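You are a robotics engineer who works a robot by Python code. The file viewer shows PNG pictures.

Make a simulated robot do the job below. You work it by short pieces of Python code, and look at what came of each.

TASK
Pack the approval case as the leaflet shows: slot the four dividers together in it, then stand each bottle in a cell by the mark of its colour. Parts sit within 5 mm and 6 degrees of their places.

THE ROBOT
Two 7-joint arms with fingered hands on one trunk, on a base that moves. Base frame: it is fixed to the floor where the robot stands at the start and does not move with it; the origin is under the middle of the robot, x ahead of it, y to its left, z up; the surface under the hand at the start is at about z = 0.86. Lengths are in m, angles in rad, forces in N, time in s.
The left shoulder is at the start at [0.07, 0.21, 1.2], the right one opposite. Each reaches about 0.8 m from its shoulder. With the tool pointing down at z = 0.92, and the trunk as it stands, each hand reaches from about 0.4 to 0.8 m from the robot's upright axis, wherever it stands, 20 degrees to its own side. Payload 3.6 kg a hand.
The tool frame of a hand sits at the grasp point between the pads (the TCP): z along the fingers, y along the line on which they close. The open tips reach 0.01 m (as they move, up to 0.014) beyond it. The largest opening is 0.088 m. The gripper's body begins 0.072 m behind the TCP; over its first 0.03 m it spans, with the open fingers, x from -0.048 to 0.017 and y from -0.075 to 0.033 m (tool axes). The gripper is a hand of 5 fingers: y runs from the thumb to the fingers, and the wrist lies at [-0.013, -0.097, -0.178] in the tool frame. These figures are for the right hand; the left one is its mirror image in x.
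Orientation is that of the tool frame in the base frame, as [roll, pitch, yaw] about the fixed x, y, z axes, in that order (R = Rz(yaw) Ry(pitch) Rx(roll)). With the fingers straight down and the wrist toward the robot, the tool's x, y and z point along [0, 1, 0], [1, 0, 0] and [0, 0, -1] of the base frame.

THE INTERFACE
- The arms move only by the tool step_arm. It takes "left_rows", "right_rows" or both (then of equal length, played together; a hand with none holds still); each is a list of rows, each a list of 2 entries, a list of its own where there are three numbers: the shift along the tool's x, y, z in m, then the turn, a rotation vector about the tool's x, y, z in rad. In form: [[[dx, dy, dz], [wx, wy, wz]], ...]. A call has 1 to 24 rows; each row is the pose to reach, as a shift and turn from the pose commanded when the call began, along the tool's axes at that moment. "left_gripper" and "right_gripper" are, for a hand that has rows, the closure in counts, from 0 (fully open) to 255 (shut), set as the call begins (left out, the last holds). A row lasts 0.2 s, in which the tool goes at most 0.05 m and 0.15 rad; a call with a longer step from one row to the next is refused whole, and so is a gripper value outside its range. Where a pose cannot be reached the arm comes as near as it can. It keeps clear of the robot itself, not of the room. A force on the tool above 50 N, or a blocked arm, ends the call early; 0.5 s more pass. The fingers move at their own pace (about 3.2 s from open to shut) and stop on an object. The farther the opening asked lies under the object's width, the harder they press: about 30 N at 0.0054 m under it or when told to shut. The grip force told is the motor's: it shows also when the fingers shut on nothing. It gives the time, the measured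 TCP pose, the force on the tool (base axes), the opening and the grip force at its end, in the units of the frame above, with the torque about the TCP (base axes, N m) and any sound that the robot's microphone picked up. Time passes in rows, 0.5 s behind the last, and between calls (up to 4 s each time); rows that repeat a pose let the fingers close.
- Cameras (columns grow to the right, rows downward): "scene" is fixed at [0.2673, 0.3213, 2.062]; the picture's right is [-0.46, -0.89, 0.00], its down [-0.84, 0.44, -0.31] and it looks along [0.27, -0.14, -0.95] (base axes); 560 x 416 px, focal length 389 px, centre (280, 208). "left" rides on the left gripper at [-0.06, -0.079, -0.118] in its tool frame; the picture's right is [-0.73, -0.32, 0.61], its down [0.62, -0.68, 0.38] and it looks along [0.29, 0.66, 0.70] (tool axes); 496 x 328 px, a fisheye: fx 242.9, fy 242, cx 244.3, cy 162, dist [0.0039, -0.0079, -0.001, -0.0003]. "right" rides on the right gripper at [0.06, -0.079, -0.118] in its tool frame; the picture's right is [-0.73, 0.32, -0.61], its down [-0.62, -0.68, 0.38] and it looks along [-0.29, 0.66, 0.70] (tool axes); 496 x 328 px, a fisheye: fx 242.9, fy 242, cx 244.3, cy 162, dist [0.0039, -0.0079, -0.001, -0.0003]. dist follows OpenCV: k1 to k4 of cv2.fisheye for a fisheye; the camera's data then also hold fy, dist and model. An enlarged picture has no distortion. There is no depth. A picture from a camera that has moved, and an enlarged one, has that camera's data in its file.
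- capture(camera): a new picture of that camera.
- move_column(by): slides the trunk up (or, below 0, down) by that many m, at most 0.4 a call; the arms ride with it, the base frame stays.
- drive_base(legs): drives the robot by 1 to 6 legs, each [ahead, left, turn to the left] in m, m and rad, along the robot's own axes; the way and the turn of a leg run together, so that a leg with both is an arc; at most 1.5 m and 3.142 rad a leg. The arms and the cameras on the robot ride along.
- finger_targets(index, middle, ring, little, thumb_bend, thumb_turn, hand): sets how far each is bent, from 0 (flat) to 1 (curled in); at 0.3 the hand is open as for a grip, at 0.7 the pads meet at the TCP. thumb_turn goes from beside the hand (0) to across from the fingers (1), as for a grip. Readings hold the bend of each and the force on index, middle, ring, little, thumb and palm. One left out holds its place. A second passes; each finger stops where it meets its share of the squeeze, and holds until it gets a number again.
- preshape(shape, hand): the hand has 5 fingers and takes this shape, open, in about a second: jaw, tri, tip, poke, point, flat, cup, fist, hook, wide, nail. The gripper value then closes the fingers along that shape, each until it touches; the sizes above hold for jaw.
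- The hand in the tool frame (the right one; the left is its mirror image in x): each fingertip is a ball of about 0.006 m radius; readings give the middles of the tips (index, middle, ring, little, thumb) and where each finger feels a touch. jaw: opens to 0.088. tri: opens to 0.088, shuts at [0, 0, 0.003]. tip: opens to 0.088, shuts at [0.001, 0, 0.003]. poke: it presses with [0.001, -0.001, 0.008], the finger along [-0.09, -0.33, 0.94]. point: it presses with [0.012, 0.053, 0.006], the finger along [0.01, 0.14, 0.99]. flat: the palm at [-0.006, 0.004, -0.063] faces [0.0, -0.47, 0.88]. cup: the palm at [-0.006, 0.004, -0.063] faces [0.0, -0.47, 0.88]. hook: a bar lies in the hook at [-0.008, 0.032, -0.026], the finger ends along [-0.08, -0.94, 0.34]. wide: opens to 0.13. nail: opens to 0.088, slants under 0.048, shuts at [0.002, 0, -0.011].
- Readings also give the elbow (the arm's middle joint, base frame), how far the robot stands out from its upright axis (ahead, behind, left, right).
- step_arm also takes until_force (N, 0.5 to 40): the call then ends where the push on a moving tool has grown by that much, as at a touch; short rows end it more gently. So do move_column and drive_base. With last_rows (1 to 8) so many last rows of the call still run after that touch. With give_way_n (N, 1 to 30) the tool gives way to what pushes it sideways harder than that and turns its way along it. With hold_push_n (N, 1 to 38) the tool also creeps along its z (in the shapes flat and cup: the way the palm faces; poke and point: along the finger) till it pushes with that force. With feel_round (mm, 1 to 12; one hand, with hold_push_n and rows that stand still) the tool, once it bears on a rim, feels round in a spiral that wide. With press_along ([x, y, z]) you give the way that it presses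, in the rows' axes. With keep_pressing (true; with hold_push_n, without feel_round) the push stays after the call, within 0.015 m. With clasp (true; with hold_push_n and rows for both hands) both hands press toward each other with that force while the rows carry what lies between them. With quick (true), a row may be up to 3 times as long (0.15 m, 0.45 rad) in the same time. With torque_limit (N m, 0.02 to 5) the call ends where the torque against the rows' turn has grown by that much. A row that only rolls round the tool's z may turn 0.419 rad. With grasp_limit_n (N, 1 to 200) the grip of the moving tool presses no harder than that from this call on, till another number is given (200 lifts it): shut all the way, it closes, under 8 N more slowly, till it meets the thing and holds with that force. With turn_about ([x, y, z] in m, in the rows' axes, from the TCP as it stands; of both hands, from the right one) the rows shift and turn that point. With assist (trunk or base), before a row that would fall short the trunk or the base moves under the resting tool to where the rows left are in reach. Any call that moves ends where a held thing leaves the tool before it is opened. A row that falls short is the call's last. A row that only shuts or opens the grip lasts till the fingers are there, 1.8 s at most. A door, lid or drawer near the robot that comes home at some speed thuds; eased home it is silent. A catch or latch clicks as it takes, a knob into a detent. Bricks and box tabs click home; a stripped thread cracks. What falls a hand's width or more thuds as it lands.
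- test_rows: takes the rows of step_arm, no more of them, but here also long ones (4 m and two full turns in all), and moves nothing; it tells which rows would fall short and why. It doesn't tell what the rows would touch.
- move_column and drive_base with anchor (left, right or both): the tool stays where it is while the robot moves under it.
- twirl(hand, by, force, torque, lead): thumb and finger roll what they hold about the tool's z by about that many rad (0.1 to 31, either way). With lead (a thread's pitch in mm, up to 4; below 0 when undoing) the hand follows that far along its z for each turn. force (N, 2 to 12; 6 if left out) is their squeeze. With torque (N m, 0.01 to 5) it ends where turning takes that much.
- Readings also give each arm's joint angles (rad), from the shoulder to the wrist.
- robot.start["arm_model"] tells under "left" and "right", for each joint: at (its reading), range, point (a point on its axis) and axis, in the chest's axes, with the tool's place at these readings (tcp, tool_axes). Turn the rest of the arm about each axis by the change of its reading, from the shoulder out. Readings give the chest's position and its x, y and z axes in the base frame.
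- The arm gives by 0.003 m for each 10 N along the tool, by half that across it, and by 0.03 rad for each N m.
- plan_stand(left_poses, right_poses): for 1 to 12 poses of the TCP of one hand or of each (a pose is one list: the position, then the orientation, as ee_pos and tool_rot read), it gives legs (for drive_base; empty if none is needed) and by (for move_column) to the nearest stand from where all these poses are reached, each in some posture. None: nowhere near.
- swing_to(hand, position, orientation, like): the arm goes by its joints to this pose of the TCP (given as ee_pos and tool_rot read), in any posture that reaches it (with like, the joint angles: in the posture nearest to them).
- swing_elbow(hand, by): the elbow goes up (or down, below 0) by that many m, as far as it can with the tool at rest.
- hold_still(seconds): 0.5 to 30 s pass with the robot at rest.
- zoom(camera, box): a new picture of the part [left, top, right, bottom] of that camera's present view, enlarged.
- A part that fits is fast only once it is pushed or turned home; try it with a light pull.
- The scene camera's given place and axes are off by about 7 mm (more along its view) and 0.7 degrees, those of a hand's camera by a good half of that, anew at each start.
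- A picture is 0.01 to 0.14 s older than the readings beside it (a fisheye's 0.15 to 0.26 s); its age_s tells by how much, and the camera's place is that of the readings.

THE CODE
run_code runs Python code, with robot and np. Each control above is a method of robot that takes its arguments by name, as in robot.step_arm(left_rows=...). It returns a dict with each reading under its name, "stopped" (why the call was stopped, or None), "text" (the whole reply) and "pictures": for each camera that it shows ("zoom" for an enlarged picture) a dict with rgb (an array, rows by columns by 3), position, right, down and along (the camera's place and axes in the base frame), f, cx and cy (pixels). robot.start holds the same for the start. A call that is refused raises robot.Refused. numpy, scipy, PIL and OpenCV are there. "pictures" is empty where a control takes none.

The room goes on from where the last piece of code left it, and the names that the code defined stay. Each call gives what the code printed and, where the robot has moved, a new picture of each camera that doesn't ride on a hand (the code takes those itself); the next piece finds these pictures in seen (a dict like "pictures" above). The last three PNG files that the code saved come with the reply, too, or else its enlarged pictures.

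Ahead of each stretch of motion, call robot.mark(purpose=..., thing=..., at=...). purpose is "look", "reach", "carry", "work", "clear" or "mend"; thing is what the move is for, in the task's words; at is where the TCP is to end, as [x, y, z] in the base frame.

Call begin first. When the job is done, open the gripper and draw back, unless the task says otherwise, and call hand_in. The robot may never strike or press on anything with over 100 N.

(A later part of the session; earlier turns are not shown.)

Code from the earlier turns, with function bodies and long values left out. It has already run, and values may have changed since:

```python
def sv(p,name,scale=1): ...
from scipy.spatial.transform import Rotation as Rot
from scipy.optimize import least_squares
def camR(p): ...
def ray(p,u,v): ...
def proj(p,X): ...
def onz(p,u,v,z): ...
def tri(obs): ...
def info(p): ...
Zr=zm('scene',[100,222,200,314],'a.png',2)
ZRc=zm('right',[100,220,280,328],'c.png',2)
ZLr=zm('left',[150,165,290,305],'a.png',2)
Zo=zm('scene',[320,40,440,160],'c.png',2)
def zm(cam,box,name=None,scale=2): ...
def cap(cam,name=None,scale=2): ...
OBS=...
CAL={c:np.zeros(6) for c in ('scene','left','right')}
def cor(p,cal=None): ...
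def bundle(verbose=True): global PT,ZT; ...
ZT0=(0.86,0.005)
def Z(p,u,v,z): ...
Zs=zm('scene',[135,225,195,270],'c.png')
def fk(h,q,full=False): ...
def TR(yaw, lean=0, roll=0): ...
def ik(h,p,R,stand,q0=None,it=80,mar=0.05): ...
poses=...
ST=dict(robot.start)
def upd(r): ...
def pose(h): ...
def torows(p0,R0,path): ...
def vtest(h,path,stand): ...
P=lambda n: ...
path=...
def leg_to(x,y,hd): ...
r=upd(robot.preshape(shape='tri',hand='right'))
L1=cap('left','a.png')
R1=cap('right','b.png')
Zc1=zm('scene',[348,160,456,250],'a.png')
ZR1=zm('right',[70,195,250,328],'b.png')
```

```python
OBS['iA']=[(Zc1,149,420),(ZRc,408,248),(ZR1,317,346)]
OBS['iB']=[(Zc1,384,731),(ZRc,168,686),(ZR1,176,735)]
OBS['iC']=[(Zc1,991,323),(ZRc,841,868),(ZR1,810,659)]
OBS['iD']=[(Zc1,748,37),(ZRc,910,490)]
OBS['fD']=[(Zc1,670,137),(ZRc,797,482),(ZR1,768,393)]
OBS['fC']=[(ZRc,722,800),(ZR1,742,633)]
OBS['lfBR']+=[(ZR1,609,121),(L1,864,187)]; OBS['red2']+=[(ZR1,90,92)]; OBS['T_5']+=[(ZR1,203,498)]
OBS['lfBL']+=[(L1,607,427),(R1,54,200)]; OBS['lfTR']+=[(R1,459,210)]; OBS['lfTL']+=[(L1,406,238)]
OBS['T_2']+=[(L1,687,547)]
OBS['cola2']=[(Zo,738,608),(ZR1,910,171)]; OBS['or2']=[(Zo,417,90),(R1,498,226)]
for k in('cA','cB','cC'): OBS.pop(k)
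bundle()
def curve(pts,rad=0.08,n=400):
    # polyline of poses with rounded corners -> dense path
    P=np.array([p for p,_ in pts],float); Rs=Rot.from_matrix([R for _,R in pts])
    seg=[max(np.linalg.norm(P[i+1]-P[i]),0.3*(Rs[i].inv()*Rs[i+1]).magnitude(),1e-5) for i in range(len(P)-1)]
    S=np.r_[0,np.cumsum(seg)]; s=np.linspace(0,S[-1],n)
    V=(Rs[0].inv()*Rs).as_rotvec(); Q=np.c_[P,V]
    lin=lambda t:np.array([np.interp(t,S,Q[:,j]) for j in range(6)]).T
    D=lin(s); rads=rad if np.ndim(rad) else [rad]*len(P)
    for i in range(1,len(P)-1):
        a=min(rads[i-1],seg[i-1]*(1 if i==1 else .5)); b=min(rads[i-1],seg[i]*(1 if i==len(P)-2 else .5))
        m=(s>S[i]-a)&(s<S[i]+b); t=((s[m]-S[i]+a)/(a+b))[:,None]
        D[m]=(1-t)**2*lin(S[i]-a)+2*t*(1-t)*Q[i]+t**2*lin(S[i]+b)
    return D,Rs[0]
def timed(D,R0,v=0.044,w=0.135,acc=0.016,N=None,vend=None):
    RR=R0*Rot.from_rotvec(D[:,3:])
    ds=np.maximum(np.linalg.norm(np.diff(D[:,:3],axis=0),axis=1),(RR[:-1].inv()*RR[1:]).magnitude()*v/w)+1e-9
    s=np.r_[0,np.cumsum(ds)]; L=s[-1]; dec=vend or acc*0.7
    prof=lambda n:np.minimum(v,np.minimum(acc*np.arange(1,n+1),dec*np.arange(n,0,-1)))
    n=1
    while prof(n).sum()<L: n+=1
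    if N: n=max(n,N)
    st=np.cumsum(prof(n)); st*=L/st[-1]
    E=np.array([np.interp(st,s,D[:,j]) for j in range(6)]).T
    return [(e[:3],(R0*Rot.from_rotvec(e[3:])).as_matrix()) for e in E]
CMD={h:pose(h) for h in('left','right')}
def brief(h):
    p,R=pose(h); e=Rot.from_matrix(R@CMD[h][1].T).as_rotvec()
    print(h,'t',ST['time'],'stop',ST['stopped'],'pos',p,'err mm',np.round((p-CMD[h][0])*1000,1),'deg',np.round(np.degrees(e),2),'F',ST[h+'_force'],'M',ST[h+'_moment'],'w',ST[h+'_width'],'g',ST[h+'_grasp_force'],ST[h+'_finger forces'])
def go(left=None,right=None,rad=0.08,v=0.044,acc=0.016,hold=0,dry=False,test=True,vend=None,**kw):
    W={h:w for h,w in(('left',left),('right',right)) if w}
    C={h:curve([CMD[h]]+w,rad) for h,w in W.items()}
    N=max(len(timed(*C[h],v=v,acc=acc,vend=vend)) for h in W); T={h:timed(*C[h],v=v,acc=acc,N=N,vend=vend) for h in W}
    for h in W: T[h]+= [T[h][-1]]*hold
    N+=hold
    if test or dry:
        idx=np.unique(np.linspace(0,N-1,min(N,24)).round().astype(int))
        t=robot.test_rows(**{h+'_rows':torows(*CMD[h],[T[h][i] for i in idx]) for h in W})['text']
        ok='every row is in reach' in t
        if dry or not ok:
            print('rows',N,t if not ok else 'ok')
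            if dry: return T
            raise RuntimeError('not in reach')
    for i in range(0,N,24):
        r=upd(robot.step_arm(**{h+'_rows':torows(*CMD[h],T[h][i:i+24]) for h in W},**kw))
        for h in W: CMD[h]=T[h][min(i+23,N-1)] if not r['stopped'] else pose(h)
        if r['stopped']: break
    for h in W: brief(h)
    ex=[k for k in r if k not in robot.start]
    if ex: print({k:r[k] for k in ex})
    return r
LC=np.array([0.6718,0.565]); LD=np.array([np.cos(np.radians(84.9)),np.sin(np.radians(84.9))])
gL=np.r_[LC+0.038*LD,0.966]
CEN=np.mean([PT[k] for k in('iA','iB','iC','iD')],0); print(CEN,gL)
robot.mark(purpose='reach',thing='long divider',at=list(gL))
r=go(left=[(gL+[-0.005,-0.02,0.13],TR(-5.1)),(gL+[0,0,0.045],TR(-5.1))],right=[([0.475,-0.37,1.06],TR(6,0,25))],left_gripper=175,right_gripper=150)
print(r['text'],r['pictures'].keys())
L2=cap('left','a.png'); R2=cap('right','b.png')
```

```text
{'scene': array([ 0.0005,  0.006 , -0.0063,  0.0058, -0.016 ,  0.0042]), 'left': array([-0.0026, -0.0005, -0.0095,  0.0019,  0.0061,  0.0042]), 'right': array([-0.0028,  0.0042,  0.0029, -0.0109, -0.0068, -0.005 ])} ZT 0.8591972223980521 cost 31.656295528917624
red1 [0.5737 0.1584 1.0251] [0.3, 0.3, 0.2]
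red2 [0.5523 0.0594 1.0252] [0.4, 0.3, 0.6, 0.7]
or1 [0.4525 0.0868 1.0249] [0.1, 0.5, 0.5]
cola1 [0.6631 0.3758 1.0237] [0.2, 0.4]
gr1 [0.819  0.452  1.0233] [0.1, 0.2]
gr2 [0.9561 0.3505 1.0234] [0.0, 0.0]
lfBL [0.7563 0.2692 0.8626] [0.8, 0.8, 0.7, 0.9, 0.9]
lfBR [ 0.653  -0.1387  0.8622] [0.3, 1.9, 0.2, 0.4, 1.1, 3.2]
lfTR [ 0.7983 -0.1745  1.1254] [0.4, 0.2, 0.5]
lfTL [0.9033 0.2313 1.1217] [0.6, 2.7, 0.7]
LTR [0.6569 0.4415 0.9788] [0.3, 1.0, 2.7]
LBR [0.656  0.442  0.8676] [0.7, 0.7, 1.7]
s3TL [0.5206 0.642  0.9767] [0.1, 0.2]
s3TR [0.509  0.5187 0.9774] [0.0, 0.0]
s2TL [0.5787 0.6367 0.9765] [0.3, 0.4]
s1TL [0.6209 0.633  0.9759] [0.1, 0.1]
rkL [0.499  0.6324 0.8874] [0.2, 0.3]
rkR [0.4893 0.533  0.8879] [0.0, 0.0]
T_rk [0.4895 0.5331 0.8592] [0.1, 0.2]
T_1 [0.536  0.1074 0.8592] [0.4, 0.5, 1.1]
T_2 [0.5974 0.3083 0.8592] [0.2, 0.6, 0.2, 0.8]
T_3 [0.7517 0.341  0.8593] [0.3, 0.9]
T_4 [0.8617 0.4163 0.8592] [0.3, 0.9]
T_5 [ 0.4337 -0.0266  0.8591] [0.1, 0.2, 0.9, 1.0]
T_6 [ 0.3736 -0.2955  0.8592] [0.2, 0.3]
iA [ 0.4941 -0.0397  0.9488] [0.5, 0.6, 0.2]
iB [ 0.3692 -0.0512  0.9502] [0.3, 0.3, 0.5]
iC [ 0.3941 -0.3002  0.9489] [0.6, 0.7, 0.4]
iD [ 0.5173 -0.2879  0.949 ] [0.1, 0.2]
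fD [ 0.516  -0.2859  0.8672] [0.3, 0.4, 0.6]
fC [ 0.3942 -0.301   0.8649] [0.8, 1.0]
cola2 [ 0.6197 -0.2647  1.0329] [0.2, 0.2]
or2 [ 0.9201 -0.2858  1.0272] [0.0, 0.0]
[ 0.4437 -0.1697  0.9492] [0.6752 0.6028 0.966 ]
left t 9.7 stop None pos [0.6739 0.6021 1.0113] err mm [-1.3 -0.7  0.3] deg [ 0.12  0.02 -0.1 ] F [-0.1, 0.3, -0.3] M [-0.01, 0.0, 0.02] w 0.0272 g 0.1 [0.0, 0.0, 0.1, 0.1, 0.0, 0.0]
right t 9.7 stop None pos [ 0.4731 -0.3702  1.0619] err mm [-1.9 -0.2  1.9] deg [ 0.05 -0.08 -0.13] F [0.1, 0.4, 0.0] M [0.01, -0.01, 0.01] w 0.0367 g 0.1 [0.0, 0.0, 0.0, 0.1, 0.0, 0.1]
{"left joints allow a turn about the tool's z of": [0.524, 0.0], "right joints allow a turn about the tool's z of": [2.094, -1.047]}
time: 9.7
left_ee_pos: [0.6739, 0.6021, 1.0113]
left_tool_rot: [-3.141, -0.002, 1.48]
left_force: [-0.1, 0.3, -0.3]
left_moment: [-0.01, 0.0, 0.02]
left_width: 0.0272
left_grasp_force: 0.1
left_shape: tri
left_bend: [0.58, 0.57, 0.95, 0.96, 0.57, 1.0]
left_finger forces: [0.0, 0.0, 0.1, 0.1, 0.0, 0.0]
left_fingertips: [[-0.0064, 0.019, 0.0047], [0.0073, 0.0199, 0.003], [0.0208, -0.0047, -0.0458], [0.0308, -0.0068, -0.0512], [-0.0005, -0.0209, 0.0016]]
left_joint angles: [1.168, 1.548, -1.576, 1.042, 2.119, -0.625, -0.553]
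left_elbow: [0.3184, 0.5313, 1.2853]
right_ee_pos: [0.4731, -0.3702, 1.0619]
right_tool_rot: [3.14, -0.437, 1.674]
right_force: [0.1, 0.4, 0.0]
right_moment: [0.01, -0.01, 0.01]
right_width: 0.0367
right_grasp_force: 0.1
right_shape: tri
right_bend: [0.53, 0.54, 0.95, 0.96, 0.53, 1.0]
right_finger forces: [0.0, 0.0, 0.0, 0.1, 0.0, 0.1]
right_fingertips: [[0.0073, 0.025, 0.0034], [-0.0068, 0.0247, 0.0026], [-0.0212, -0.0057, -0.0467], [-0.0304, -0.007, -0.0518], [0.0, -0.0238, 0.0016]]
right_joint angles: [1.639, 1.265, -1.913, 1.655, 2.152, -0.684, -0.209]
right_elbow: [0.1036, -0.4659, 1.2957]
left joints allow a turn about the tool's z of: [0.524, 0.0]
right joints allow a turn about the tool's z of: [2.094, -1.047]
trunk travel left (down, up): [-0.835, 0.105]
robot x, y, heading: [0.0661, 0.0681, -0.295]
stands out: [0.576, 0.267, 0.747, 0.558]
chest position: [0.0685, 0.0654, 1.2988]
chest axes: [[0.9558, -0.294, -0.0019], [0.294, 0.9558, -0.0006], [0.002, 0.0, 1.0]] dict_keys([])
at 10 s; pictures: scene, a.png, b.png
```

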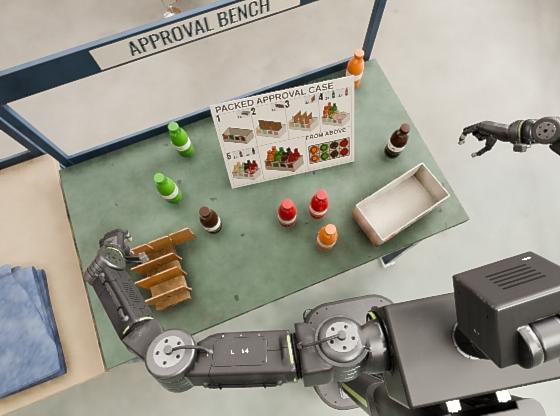

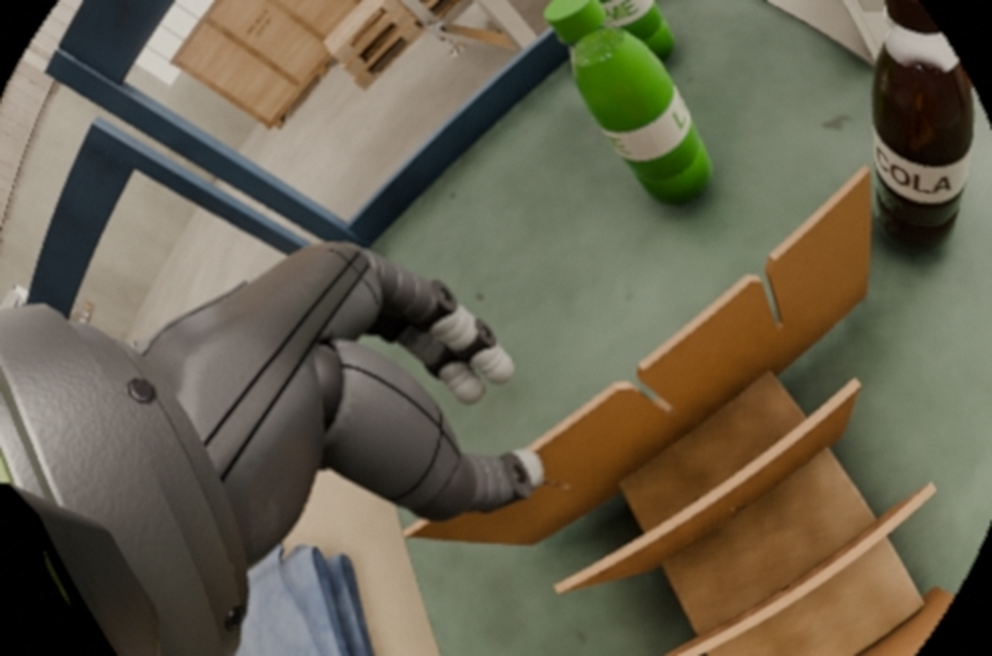

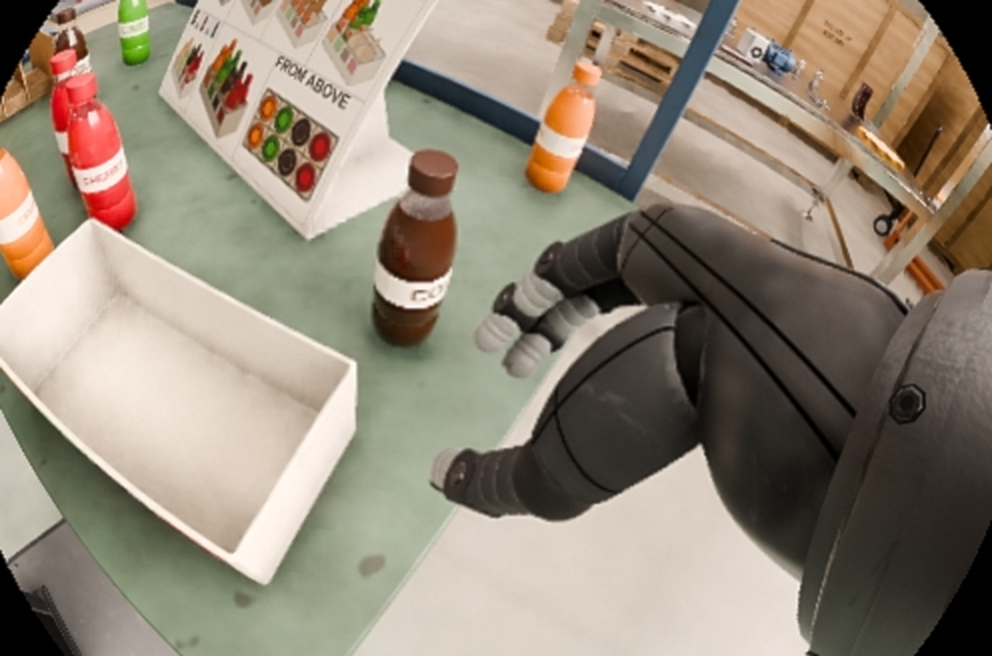

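```python
ZL2=zm('left',[300,70,480,270],'a.png')
ZL2b=zm('left',[190,150,350,310],'b.png')
ZR2=zm('right',[20,100,200,310],'c.png')
```

```text
at 10 s; pictures: a.png, b.png, c.png
```

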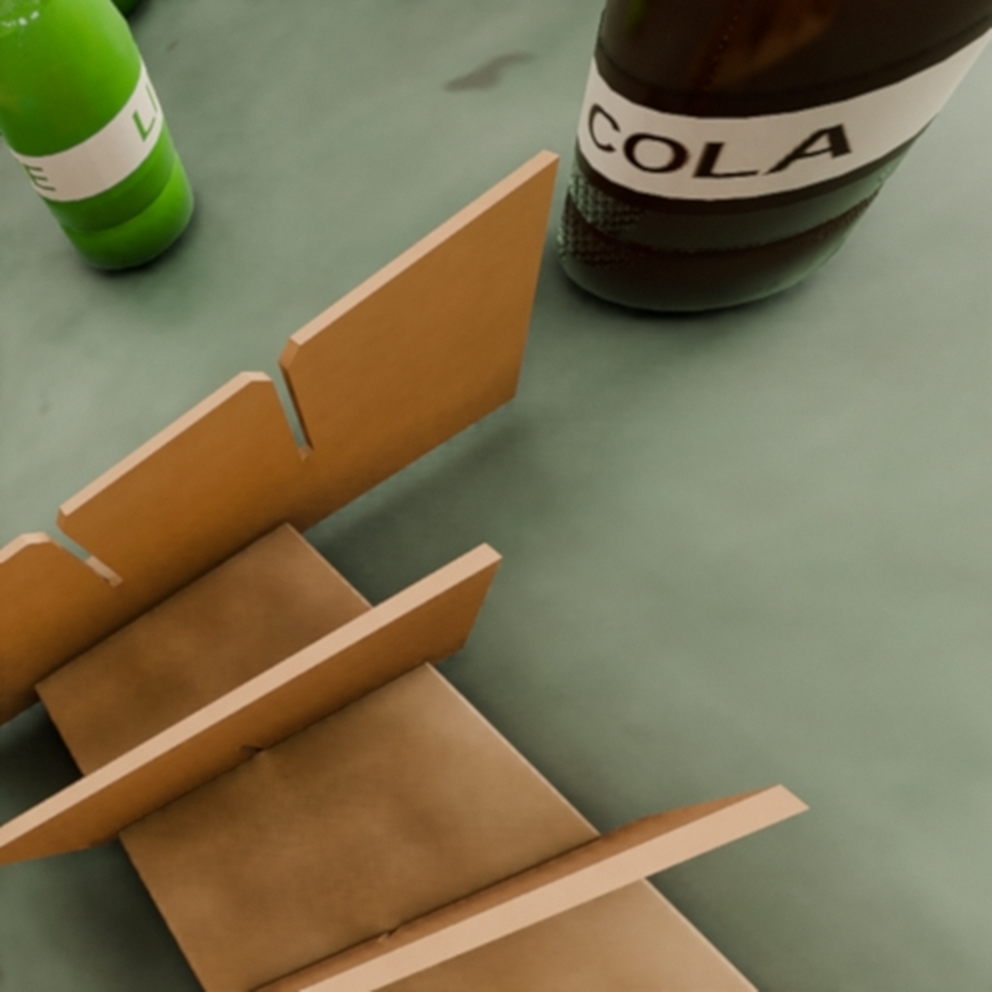

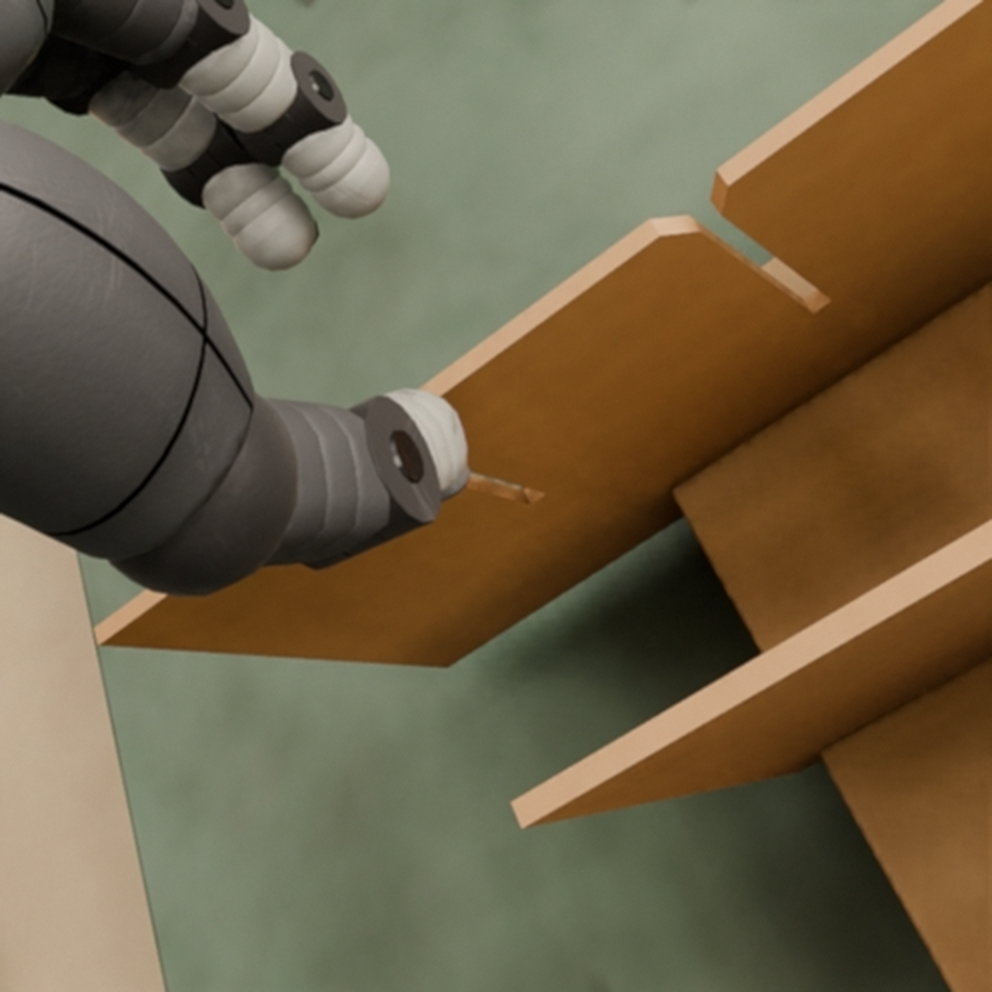

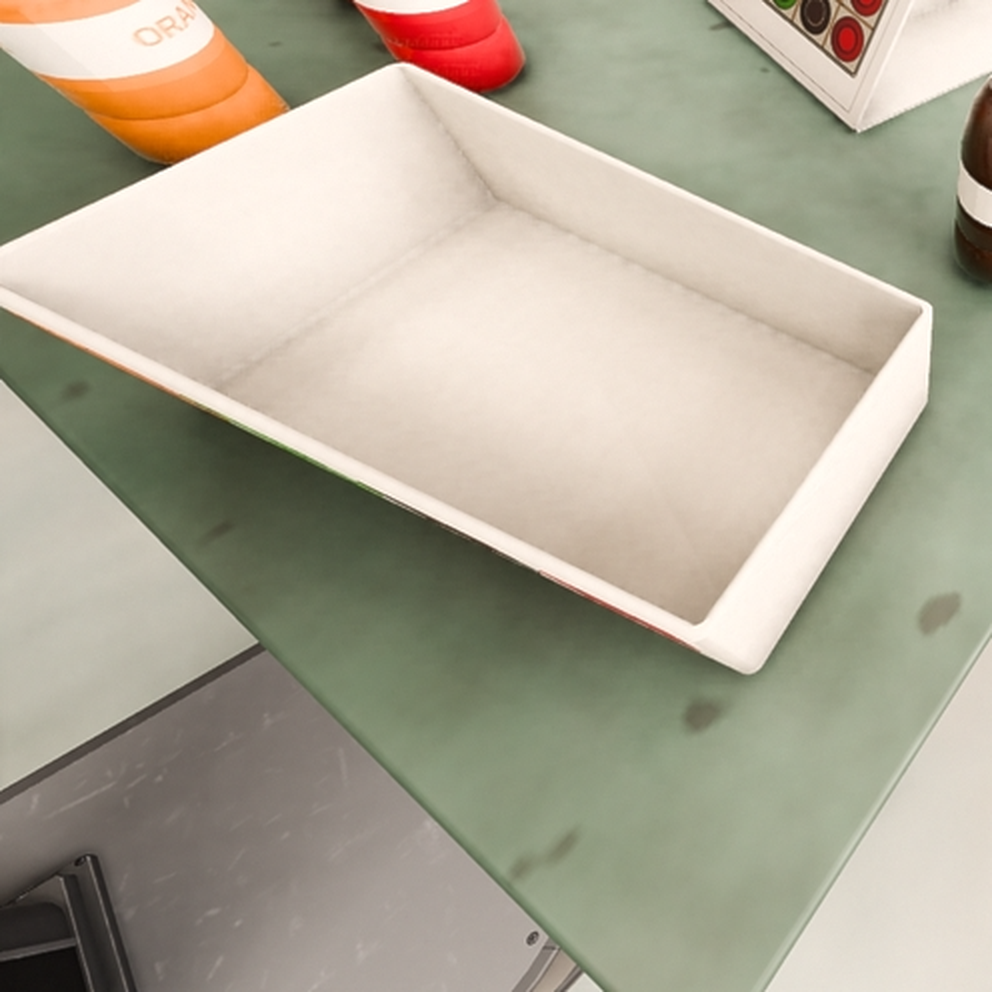

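```python
OBS['LTR']=[(Zr,902,53),(ZLr,524,60),(ZL2,552,153)]
OBS['LBR']=[(Zr,977,141),(ZLr,735,166),(ZL2,516,398)]
OBS['LTL']=[(Zr,146,345),(ZL2b,97,636)]
OBS['LBL']=[(Zr,290,407),(ZL2b,449,667)]
OBS['s1TL']+=[(ZL2b,517,816)]
OBS['s1TR']=[(Zr,764,281),(ZL2,493,551)]
OBS['s2TR']=[(Zr,803,405),(ZL2,795,796)]
OBS['rk1']=[(Zs,120,598),(ZL2,35,686),(ZL2b,673,490)]
OBS['rk2']=[(Zs,690,373),(ZL2,287,523)]
OBS['rk3']=[(Zs,779,650),(ZL2,428,662)]
OBS['T_3']+=[(ZL2,484,75)]
OBS['iA']+=[(ZR2,402,67)];OBS['iC']+=[(ZR2,697,625)];OBS['iD']+=[(ZR2,922,309)];OBS['T_6']+=[(ZR2,702,715)]
OBS['cola2']+=[(R2,434,161)];OBS['or2']+=[(R2,589,64)]
OBS.pop('lfBR');OBS.pop('lfTL')
TIPS=[]
def addtip(p,h,i,u,v):
    pp,R=pose(h); TIPS.append((p,u,v,pp+R@np.array(ST[h+'_fingertips'][i])))
addtip(ZL2b,'left',0,356,184);addtip(ZL2b,'left',1,279,234);addtip(R2,'right',0,489,336);addtip(R2,'right',1,520,362)
VO={}
def vkey(p): return (p['cam'],)+tuple(np.round(p['position'],4))
def cor(p,cal=None):
    c=(cal or CAL)[p['cam']]; R=camR(p); U,_,Vt=np.linalg.svd(R); R=U@Vt
    o=VO.get(vkey(p),np.zeros(6))
    R2=Rot.from_rotvec(o[3:]).as_matrix()@R@Rot.from_rotvec(c[3:]).as_matrix(); q=dict(p)
    q['position']=np.array(p['position'])+R@c[:3]+o[:3]; q['right'],q['down'],q['along']=R2.T; return q
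def bundle(verbose=True):
    global ZT,PT
    names=list(OBS); X0=[tri([(cor(q),u/2,v/2) for q,u,v in OBS[n]])[0] for n in names]
    cams=['scene','left','right']; rec=[(i,q,u,v) for i,n in enumerate(names) for q,u,v in OBS[n]]
    views=sorted({vkey(q) for _,q,_,_ in rec if q['cam']!='scene'}); nv=len(views)
    allr=[(q,u,v) for _,q,u,v in rec]+[(q,u,v) for q,u,v,_ in TIPS]
    R0=Rot.from_matrix([camR(q) for q,_,_ in allr]); O=np.array([q['position'] for q,_,_ in allr])
    Dc=np.array([camR(q).T@ray(q,u/2,v/2)[1] for q,u,v in allr]); Dc/=np.linalg.norm(Dc,axis=1)[:,None]
    ci=np.array([cams.index(q['cam']) for q,_,_ in allr]); vi=np.array([views.index(vkey(q)) if q['cam']!='scene' else nv for _,q,_,_ in rec]+[nv]*len(TIPS))
    pi=np.array([i for i,_,_,_ in rec]); TP=np.array([t[3] for t in TIPS]).reshape(-1,3)
    isT=np.array([n.startswith('T_') for n in names])
    sig=np.array([0.0005 if q['cam']=='scene' else (0.0015 if q.get('model') else 0.0005) for _,q,_,_ in rec]+[0.001]*len(TIPS))
    sig[:len(rec)]*=np.where(isT[pi],1.6,1)
    def res(x,det=False):
        cal=x[:18].reshape(3,6); zt=x[18]; vo=np.r_[x[19:19+6*nv].reshape(nv,6),np.zeros((1,6))]; Pn=x[19+6*nv:].reshape(-1,3)
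        o=O+R0.apply(cal[ci,:3])+vo[vi,:3]; d=(Rot.from_rotvec(vo[vi,3:])*R0*Rot.from_rotvec(cal[ci,3:])).apply(Dc)
        e=np.cross(np.r_[Pn[pi],TP]-o,d)
        if det: return np.linalg.norm(e,axis=1)*1000
        return np.r_[(e/sig[:,None]).ravel(),(Pn[isT,2]-zt)/0.0005,cal[0]/[.005,.005,.008,.008,.008,.008],(cal[1:]/[.003,.003,.004,.005,.005,.005]).ravel(),(vo[:nv]/[.001,.001,.001,.002,.002,.002]).ravel(),(zt-ZT0[0])/ZT0[1]]
    x0=np.r_[CAL['scene'],CAL['left'],CAL['right'],0.86,np.zeros(6*nv),np.ravel(X0)]
    s=least_squares(res,x0,loss='soft_l1',f_scale=2,x_scale=0.01)
    for i,c in enumerate(cams): CAL[c]=s.x[6*i:6*i+6]
    for i,k in enumerate(views): VO[k]=s.x[19+6*i:25+6*i]
    ZT=s.x[18]; PT=dict(zip(names,s.x[19+6*nv:].reshape(-1,3))); d=res(s.x,True)
    print(CAL,'ZT',ZT,'cost',s.cost,'tips',np.round(d[len(rec):],1))
    if verbose:
        for k in views: print(k[0],np.round(VO[k]*1000,1))
        for i,n in enumerate(names): print(n,PT[n],np.round(d[:len(rec)][pi==i],1))
bundle()
```

```text
{'scene': array([ 0.0015,  0.005 , -0.0042,  0.0079, -0.016 ,  0.0057]), 'left': array([-0.0009, -0.0032, -0.0072,  0.0032,  0.006 ,  0.0041]), 'right': array([-0.0014,  0.0036,  0.0055, -0.0113, -0.0048, -0.0042])} ZT 0.8586302614963656 cost 33.01888385554388 tips [0.1 0.2 0.3 0.2]
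left [ 0.2  0.2  0.6  0.   0.5 -1.2]
left [ 0.   0.2  0.   0.3 -0.   0. ]
left [-0.4 -0.5 -0.2 -0.7 -0.1  0.2]
right [ 0.1 -0.1 -0.7 -0.6  0.3  0.5]
right [ 0.2 -0.4  0.3 -0.4  1.4 -0.1]
right [-0.   0.6  0.1  0.3 -0.8 -0.2]
red1 [0.5766 0.1558 1.0243] [0.1 0.4 0.3]
red2 [0.5551 0.057  1.0245] [0.2 0.1 0.5 0.3]
or1 [0.4553 0.0845 1.0241] [0.1 0.5 0.4]
cola1 [0.6662 0.373  1.0229] [0.2 0.2]
gr1 [0.8224 0.449  1.0223] [0.1 0.1]
gr2 [0.9595 0.3473 1.0224] [0.1 0.1]
lfBL [0.7595 0.266  0.8613] [0.7 0.6 0.4 0.2 2. ]
lfTR [ 0.8008 -0.1779  1.1245] [0.1 0.1 1.3]
LTR [0.6601 0.439  0.9769] [0.5 0.4 0.1]
LBR [0.6587 0.439  0.8666] [0.5 0.6 0.6]
s3TL [0.524  0.6391 0.976 ] [0.1 0.1]
s3TR [0.5122 0.5159 0.9768] [0.1 0.1]
s2TL [0.5821 0.6338 0.9757] [0.3 0.3]
s1TL [0.6243 0.6302 0.9752] [0.2 0.1 0.3]
rkL [0.5025 0.6295 0.8868] [0.3 0.3]
rkR [0.4927 0.5302 0.8874] [0. 0.]
T_rk [0.493  0.5303 0.8586] [0.2 0.2]
T_1 [0.5388 0.1048 0.8586] [0.4 0.6 1.1]
T_2 [0.6004 0.3056 0.8586] [0.3 0.6 0.3 1.3]
T_3 [0.7552 0.338  0.8587] [0.5 0.4 0.2]
T_4 [0.8652 0.4129 0.8587] [0.3 0.3]
T_5 [ 0.4364 -0.029   0.8585] [0.1 0.3 1.  0.6]
T_6 [ 0.3758 -0.2978  0.8587] [0.2 0.6 0.3]
iA [ 0.4965 -0.0417  0.9496] [0.7 0.6 0.1 0. ]
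iB [ 0.3718 -0.0533  0.9498] [0.2 0.2 0.2]
iC [ 0.3963 -0.3014  0.9497] [0.6 0.6 0.7 0.1]
iD [ 0.5193 -0.2896  0.95  ] [0.2 0.1 0.1]
fD [ 0.518  -0.2875  0.8684] [0.4 0.2 0.3]
fC [ 0.3966 -0.302   0.8667] [0.6 0.6]
cola2 [ 0.6242 -0.2707  1.0266] [0.2 0.2 0.1]
or2 [ 0.9208 -0.2877  1.0294] [0.  0.5 0.9]
LTL [0.684  0.6876 0.9759] [0.1 0.1]
LBL [0.6832 0.6879 0.8644] [0.3 0.3]
s1TR [0.6125 0.5068 0.9753] [0. 0.]
s2TR [0.5702 0.5109 0.9759] [0.1 0.1]
rk1 [0.6764 0.6146 0.8803] [0.5 0.2 0.2]
rk2 [0.6645 0.5136 0.8874] [0.1 0.1]
rk3 [0.6142 0.5183 0.8878] [0.2 0.2]
at 10 s; pictures: none, as the robot has not moved
```

```python
gL=np.array([0.6768,0.6018,0.965])
robot.mark(purpose='reach',thing='long divider',at=list(gL))
r=go(left=[(gL,TR(-5.3))],left_gripper=200)
r=upd(robot.step_arm(left_rows=[[[0,0,0],[0,0,0]]],left_gripper=255)); brief('left'); print(ST['left_fingertips'],ST['left_bend'],{k:r[k] for k in r if k not in robot.start})
L3=cap('left','a.png'); ZL3=zm('left',[200,150,320,270],'b.png')
```

```text
left t 10.7 stop None pos [0.6751 0.6025 0.9638] err mm [-1.7  0.7 -1.2] deg [0.06 0.03 0.1 ] F [0.3, -1.0, 0.2] M [0.02, 0.0, -0.01] w 0.0171 g 0.1 [0.0, 0.0, 0.0, 0.0, 0.0, 0.0]
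{"left joints allow a turn about the tool's z of": [0.349, 0.0]}
left t 12.3 stop None pos [0.6751 0.6026 0.9641] err mm [-1.7  0.8 -0.9] deg [0.12 0.08 0.21] F [0.3, 0.8, -0.3] M [-0.01, 0.0, 0.04] w 0.0 g 30.2 [15.9, 12.3, 0.1, 0.0, 27.5, 0.0]
[[-0.0081, 0.0035, 0.0044], [0.0069, 0.0062, 0.0031], [0.0211, -0.0067, -0.051], [0.0294, -0.0076, -0.0566], [0.0001, -0.0053, 0.0013]] [0.7, 0.71, 0.99, 1.0, 0.71, 1.0] {'left_mean force': [-0.05, -0.13, -0.01], 'left_touch': [[-0.0076, 0.0013, 0.005], [0.0079, 0.0009, 0.0035], None, None, [-0.0004, -0.0018, 0.002]], 'right_mean force': [-0.01, -0.11, -0.21], "left joints allow a turn about the tool's z of": [0.349, 0.0]}
at 12 s; pictures: scene, a.png, b.png
```

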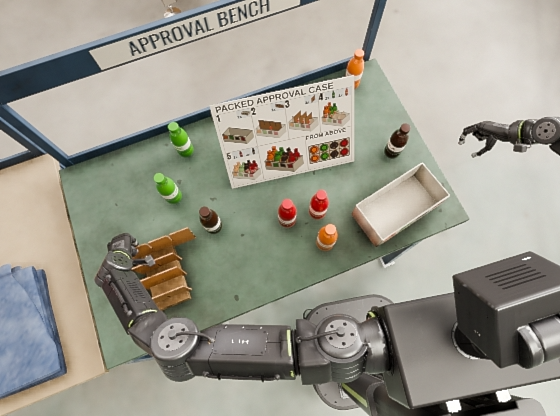

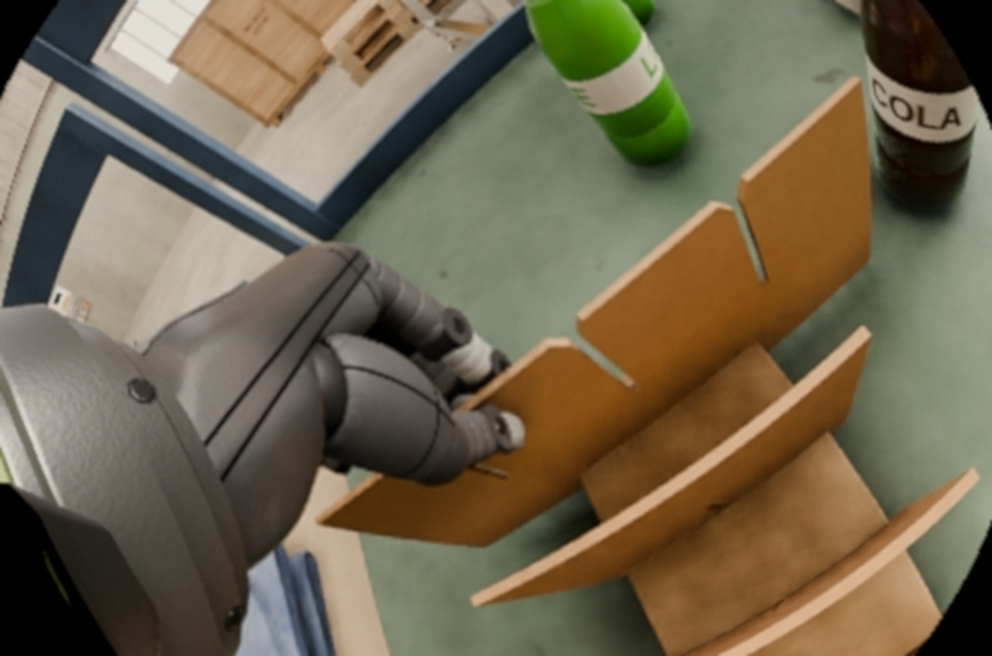

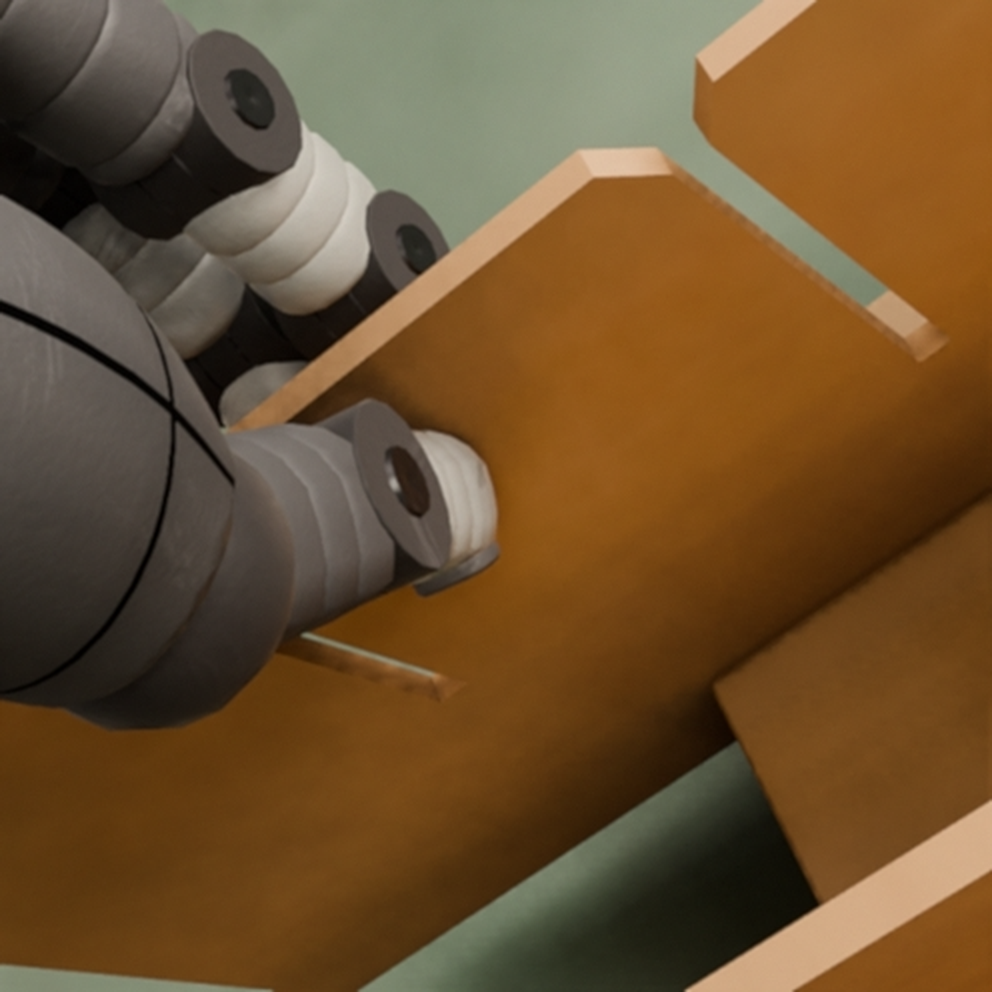

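```python
robot.mark(purpose='carry',thing='long divider',at=[0.442,-0.134,0.963])
r=go(left=[(gL+[0,0,0.135],TR(-5.3))],acc=0.007)
print(ST['left_fingertips'],ST['left_touch'])
L4=cap('left','a.png'); S4=zm('scene',[70,200,200,300],'b.png')
```

```text
left t 14.6 stop None pos [0.6757 0.6022 1.1006] err mm [-1.1  0.4  0.6] deg [0.06 0.03 0.1 ] F [-0.6, 0.2, -0.7] M [0.05, -0.02, 0.05] w 0.0 g 30.3 [14.6, 13.7, 0.0, 0.0, 28.3, 0.1]
{'left_touch': [[-0.0075, 0.0015, 0.0025], [0.0077, 0.0018, 0.0013], None, None, [0.0004, -0.002, 0.002]], "left joints allow a turn about the tool's z of": [0.524, -1.222]}
[[-0.0081, 0.0035, 0.0044], [0.0069, 0.0062, 0.0031], [0.0204, -0.0043, -0.0532], [0.0301, -0.0052, -0.0596], [0.0001, -0.0053, 0.0013]] [[-0.0075, 0.0015, 0.0025], [0.0077, 0.0018, 0.0013], None, None, [0.0004, -0.002, 0.002]]
at 15 s; pictures: scene, a.png, b.png
```

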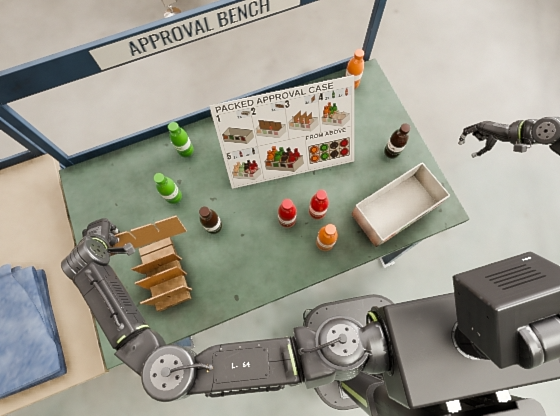

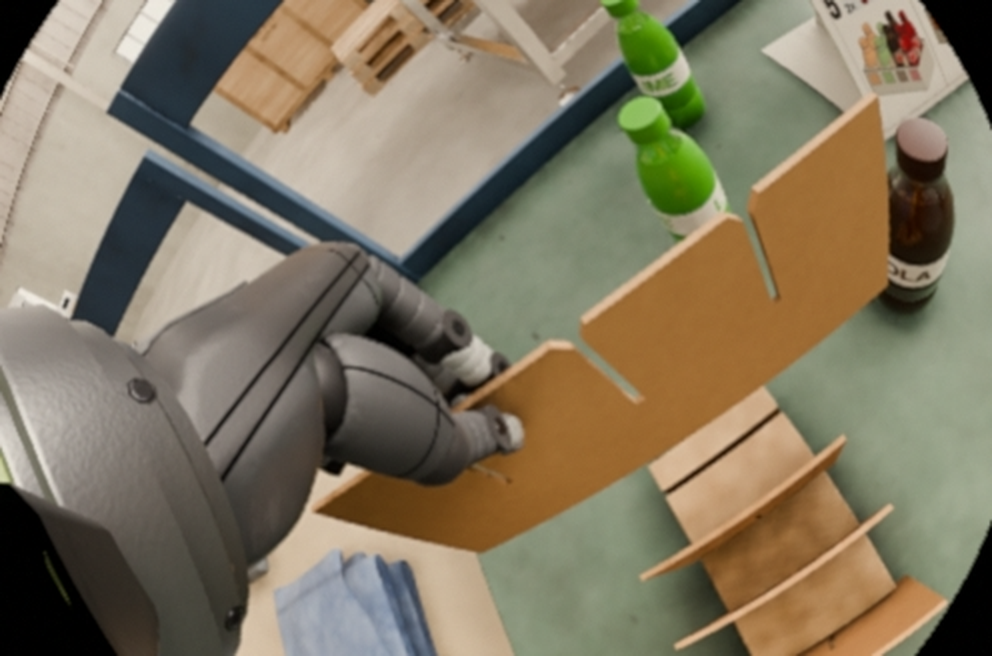

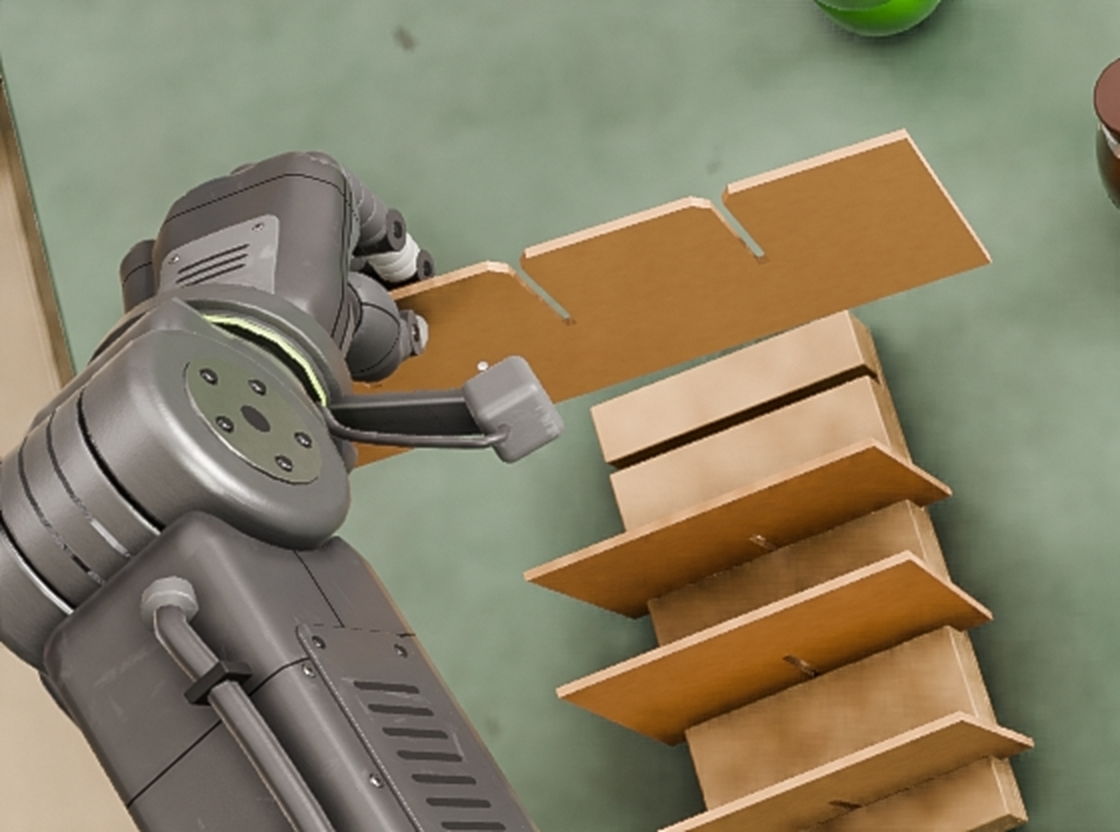

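```python
ZL4=zm('left',[345,40,465,165],'a.png'); ZL4b=zm('left',[150,150,330,290],'b.png')
def zat(cam,X,half,name=None):
    p=cor(cap(cam)); uv=proj(p,X); lo=uv.min(0)-half; hi=uv.max(0)+half; H,W=p['rgb'].shape[:2]
    return zm(cam,[max(lo[0],0),max(lo[1],0),min(hi[0],W),min(hi[1],H)],name)
```

```text
at 15 s; pictures: a.png, b.png
```

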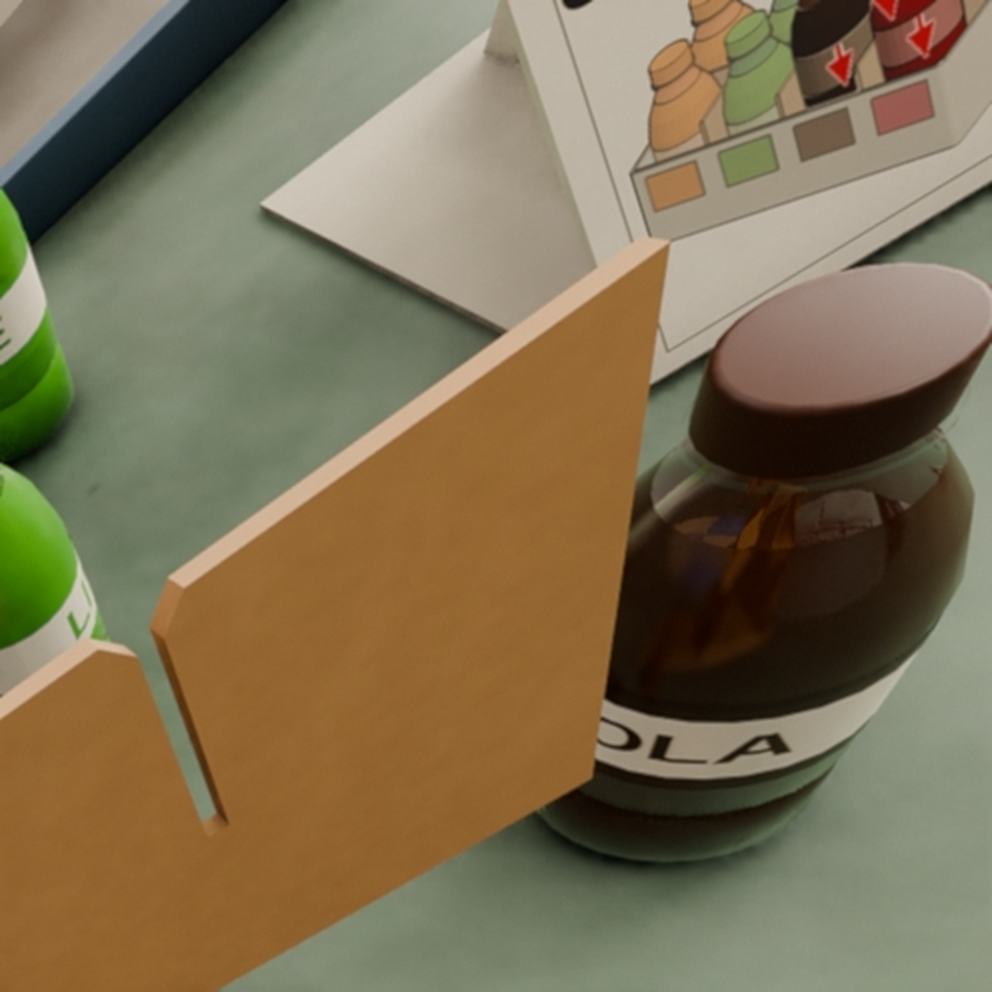

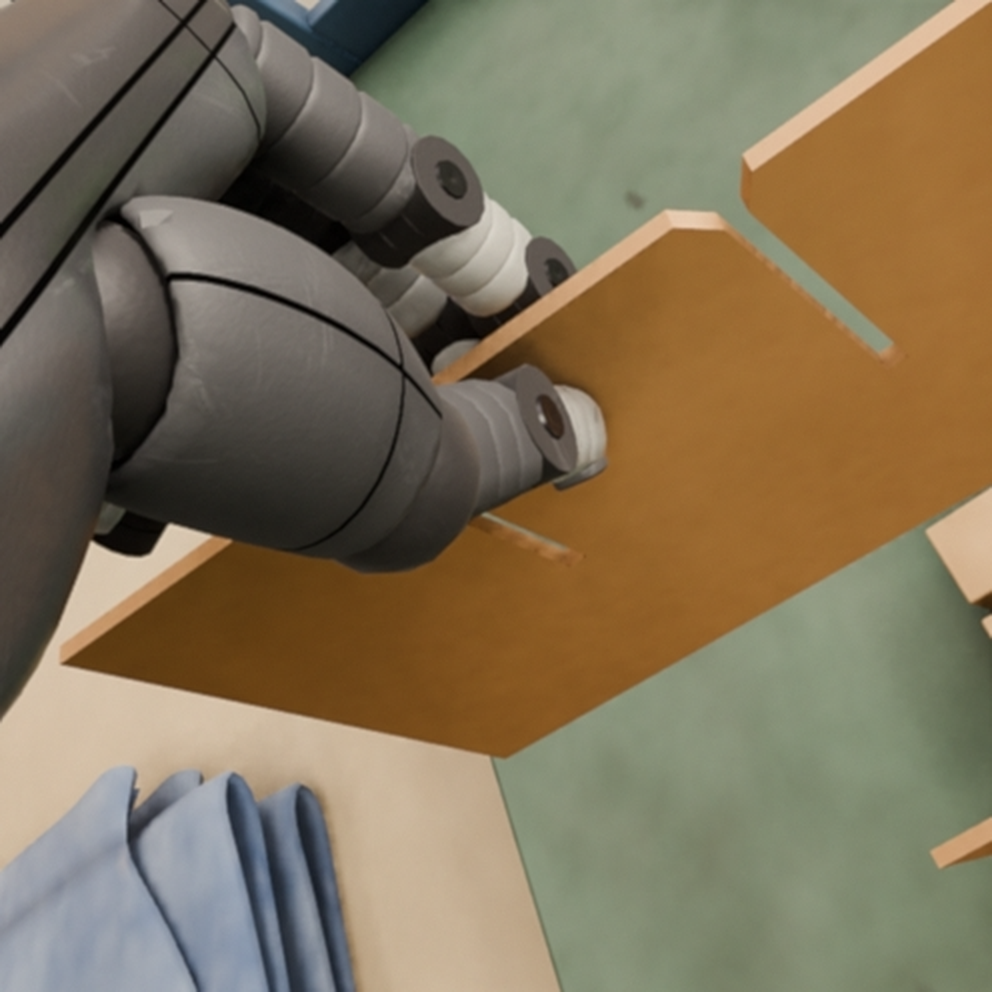

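```python
DIM=dict(L=0.2495,H=0.11,c=0.007,p=0.063,d=0.055,S=0.1235)
def fitplate(obs,p0,R0,free=(),show=True):
    # obs: (picture,u,v,lambda D: model point)
    rays=[ray(cor(q),u/2,v/2) for q,u,v,_ in obs]; cams=sorted({q['cam'] for q,_,_,_ in obs}); ci=[cams.index(q['cam']) for q,_,_,_ in obs]
    def res(x,det=False):
        D=dict(DIM); D.update({k:DIM[k]+x[6+i] for i,k in enumerate(free)}); off=x[6+len(free):].reshape(-1,3)
        R=R0@Rot.from_rotvec(x[3:6]).as_matrix()
        e=np.array([np.cross(p0+x[:3]+R@np.array(eval(m,{},dict(D,t=0.0015)),float)-o-off[c],d) for (o,d),c,(_,_,_,m) in zip(rays,ci,obs)])
        if det: return np.round(np.linalg.norm(e,axis=1)*1000,1),D,off
        return np.r_[e.ravel()/0.0003,x[6:6+len(free)]/0.003,off.ravel()/0.0008,x[:3]/0.05,x[3:6]/0.5]
    s=least_squares(res,np.zeros(6+len(free)+3*len(cams)),x_scale=0.01,loss='soft_l1',f_scale=2); e,D,off=res(s.x,True)
    p=p0+s.x[:3]; R=R0@Rot.from_rotvec(s.x[3:6]).as_matrix()
    if show: print('res',e,{k:round(D[k],4) for k in free},dict(zip(cams,np.round(off*1000,1))))
    return p,R
def rel(A,B): return A[1].T@(B[0]-A[0]),A[1].T@B[1]
def mul(A,B): return A[0]+A[1]@B[0],A[1]@B[1]
def inv(A): return -A[1].T@A[0],A[1].T
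def shw(n,A): print(n,np.round(A[0]*1000,1),'mm',np.round(np.degrees(Rot.from_matrix(A[1]).as_rotvec()),2),'deg')
obs=[(ZL4,670,242,'(-L/2,-t,0)'),(S4,906,136,'(-L/2,-t,0)'),(ZL4,592,778,'(-L/2,-t,H)'),(S4,991,262,'(-L/2,-t,H)'),(ZL4b,61,663,'(L/2,-t,0)'),(ZL4b,508,758,'(L/2,-t,H)'),
(ZL4b,753,172,'(-c,-t,0)'),(S4,529,259,'(-c,-t,0)'),(ZL4b,672,228,'(c,-t,0)'),(S4,489,270,'(c,-t,0)'),(ZL4,184,587,'(-p-c,-t,0)'),(S4,730,194,'(-p-c,-t,0)'),(ZL4,100,651,'(-p+c,-t,0)'),(S4,692,206,'(-p+c,-t,0)'),
(ZL4b,901,361,'(0,-t,d)'),(S4,571,322,'(0,-t,d)'),(ZL4,220,830,'(-p,-t,d)'),(S4,761,261,'(-p,-t,d)'),(ZL4b,578,562,'(p,-t,d)')]
PL=fitplate(obs,*pose('left'),free=('L','H','c','p','d')); G=rel(pose('left'),PL); shw('in hand',G)
C4=np.array([PT[k] for k in('iA','iB','iC','iD')]); CEN=C4.mean(0); dl=(C4[0]+C4[1]-C4[2]-C4[3])/2; ds=(C4[0]+C4[3]-C4[1]-C4[2])/2
print(CEN,np.linalg.norm(dl),np.linalg.norm(ds),np.degrees(np.arctan2(dl[1],dl[0]))-90,np.degrees(np.arctan2(ds[1],ds[0])))
```

```text
res [0.2 0.5 0.1 0.1 0.3 0.2 0.3 0.6 0.4 0.  0.3 0.4 0.1 0.4 0.6 0.8 0.4 1.1 0.5] {'L': np.float64(0.2485), 'H': np.float64(0.11), 'c': np.float64(0.006), 'p': np.float64(0.0628), 'd': np.float64(0.0544)} {'left': array([ 0. , -0.3, -0.1]), 'scene': array([-0. ,  0.3,  0.1])}
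in hand [-40.8   0.2 -13.2] mm [5.48 1.47 2.97] deg
[ 0.446  -0.1715  0.9498] 0.24908516405803488 0.12439242676367493 5.442855808265122 5.396775647868265
at 15 s; pictures: none, as the robot has not moved
```

```python
DIM.update(L=0.2487,c=0.006)
CYAW=5.43
def plate_at(z,dl=0,ds=0,yaw=None):
    Rc=TR(CYAW); return np.r_[CEN[:2],z]+Rc[:,0]*dl+Rc[:,1]*ds,TR(CYAW if yaw is None else yaw)
hov=mul(plate_at(1.069),inv(G)); dn=mul(plate_at(0.972),inv(G)); print(hov[0],dn[0])
path=[([0.665,0.59,1.15],TR(-5.3)),([0.57,0.2,1.158],TR(-8,3)),(np.r_[hov[0][:2],1.15],hov[1]),hov]
go(left=path+[dn],rad=[0.04,0.2,0.06,0.01],dry=True)
robot.mark(purpose='carry',thing='long divider',at=list(dn[0]))
r=go(left=path,rad=[0.04,0.2,0.06])
print(ST['left_joint angles'],ST['chest position'])
L5=cap('left','a.png'); R5=cap('right','b.png'); S5=zm('scene',[345,140,475,260],'c.png')
```

```text
[ 0.4412 -0.1313  1.0547] [ 0.4412 -0.1313  0.9577]
rows 25 ok
left t 20.8 stop None pos [ 0.4391 -0.1313  1.0531] err mm [-2.1  0.  -1.6] deg [ 0.21 -0.24 -0.06] F [0.7, 0.8, -0.2] M [0.02, 0.0, 0.0] w 0.0 g 30.1 [15.3, 14.2, 0.1, 0.0, 29.3, 0.1]
{'left_touch': [[-0.0066, 0.0008, 0.0041], [0.0088, 0.0022, 0.0027], None, None, [-0.0002, -0.0024, 0.0027]], "left joints allow a turn about the tool's z of": [3.84, -0.349]}
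[2.009, -0.248, -2.135, 1.873, 1.33, -1.412, 2.578] [0.0688, 0.0628, 1.3006]
at 21 s; pictures: scene, a.png, b.png, c.png
```

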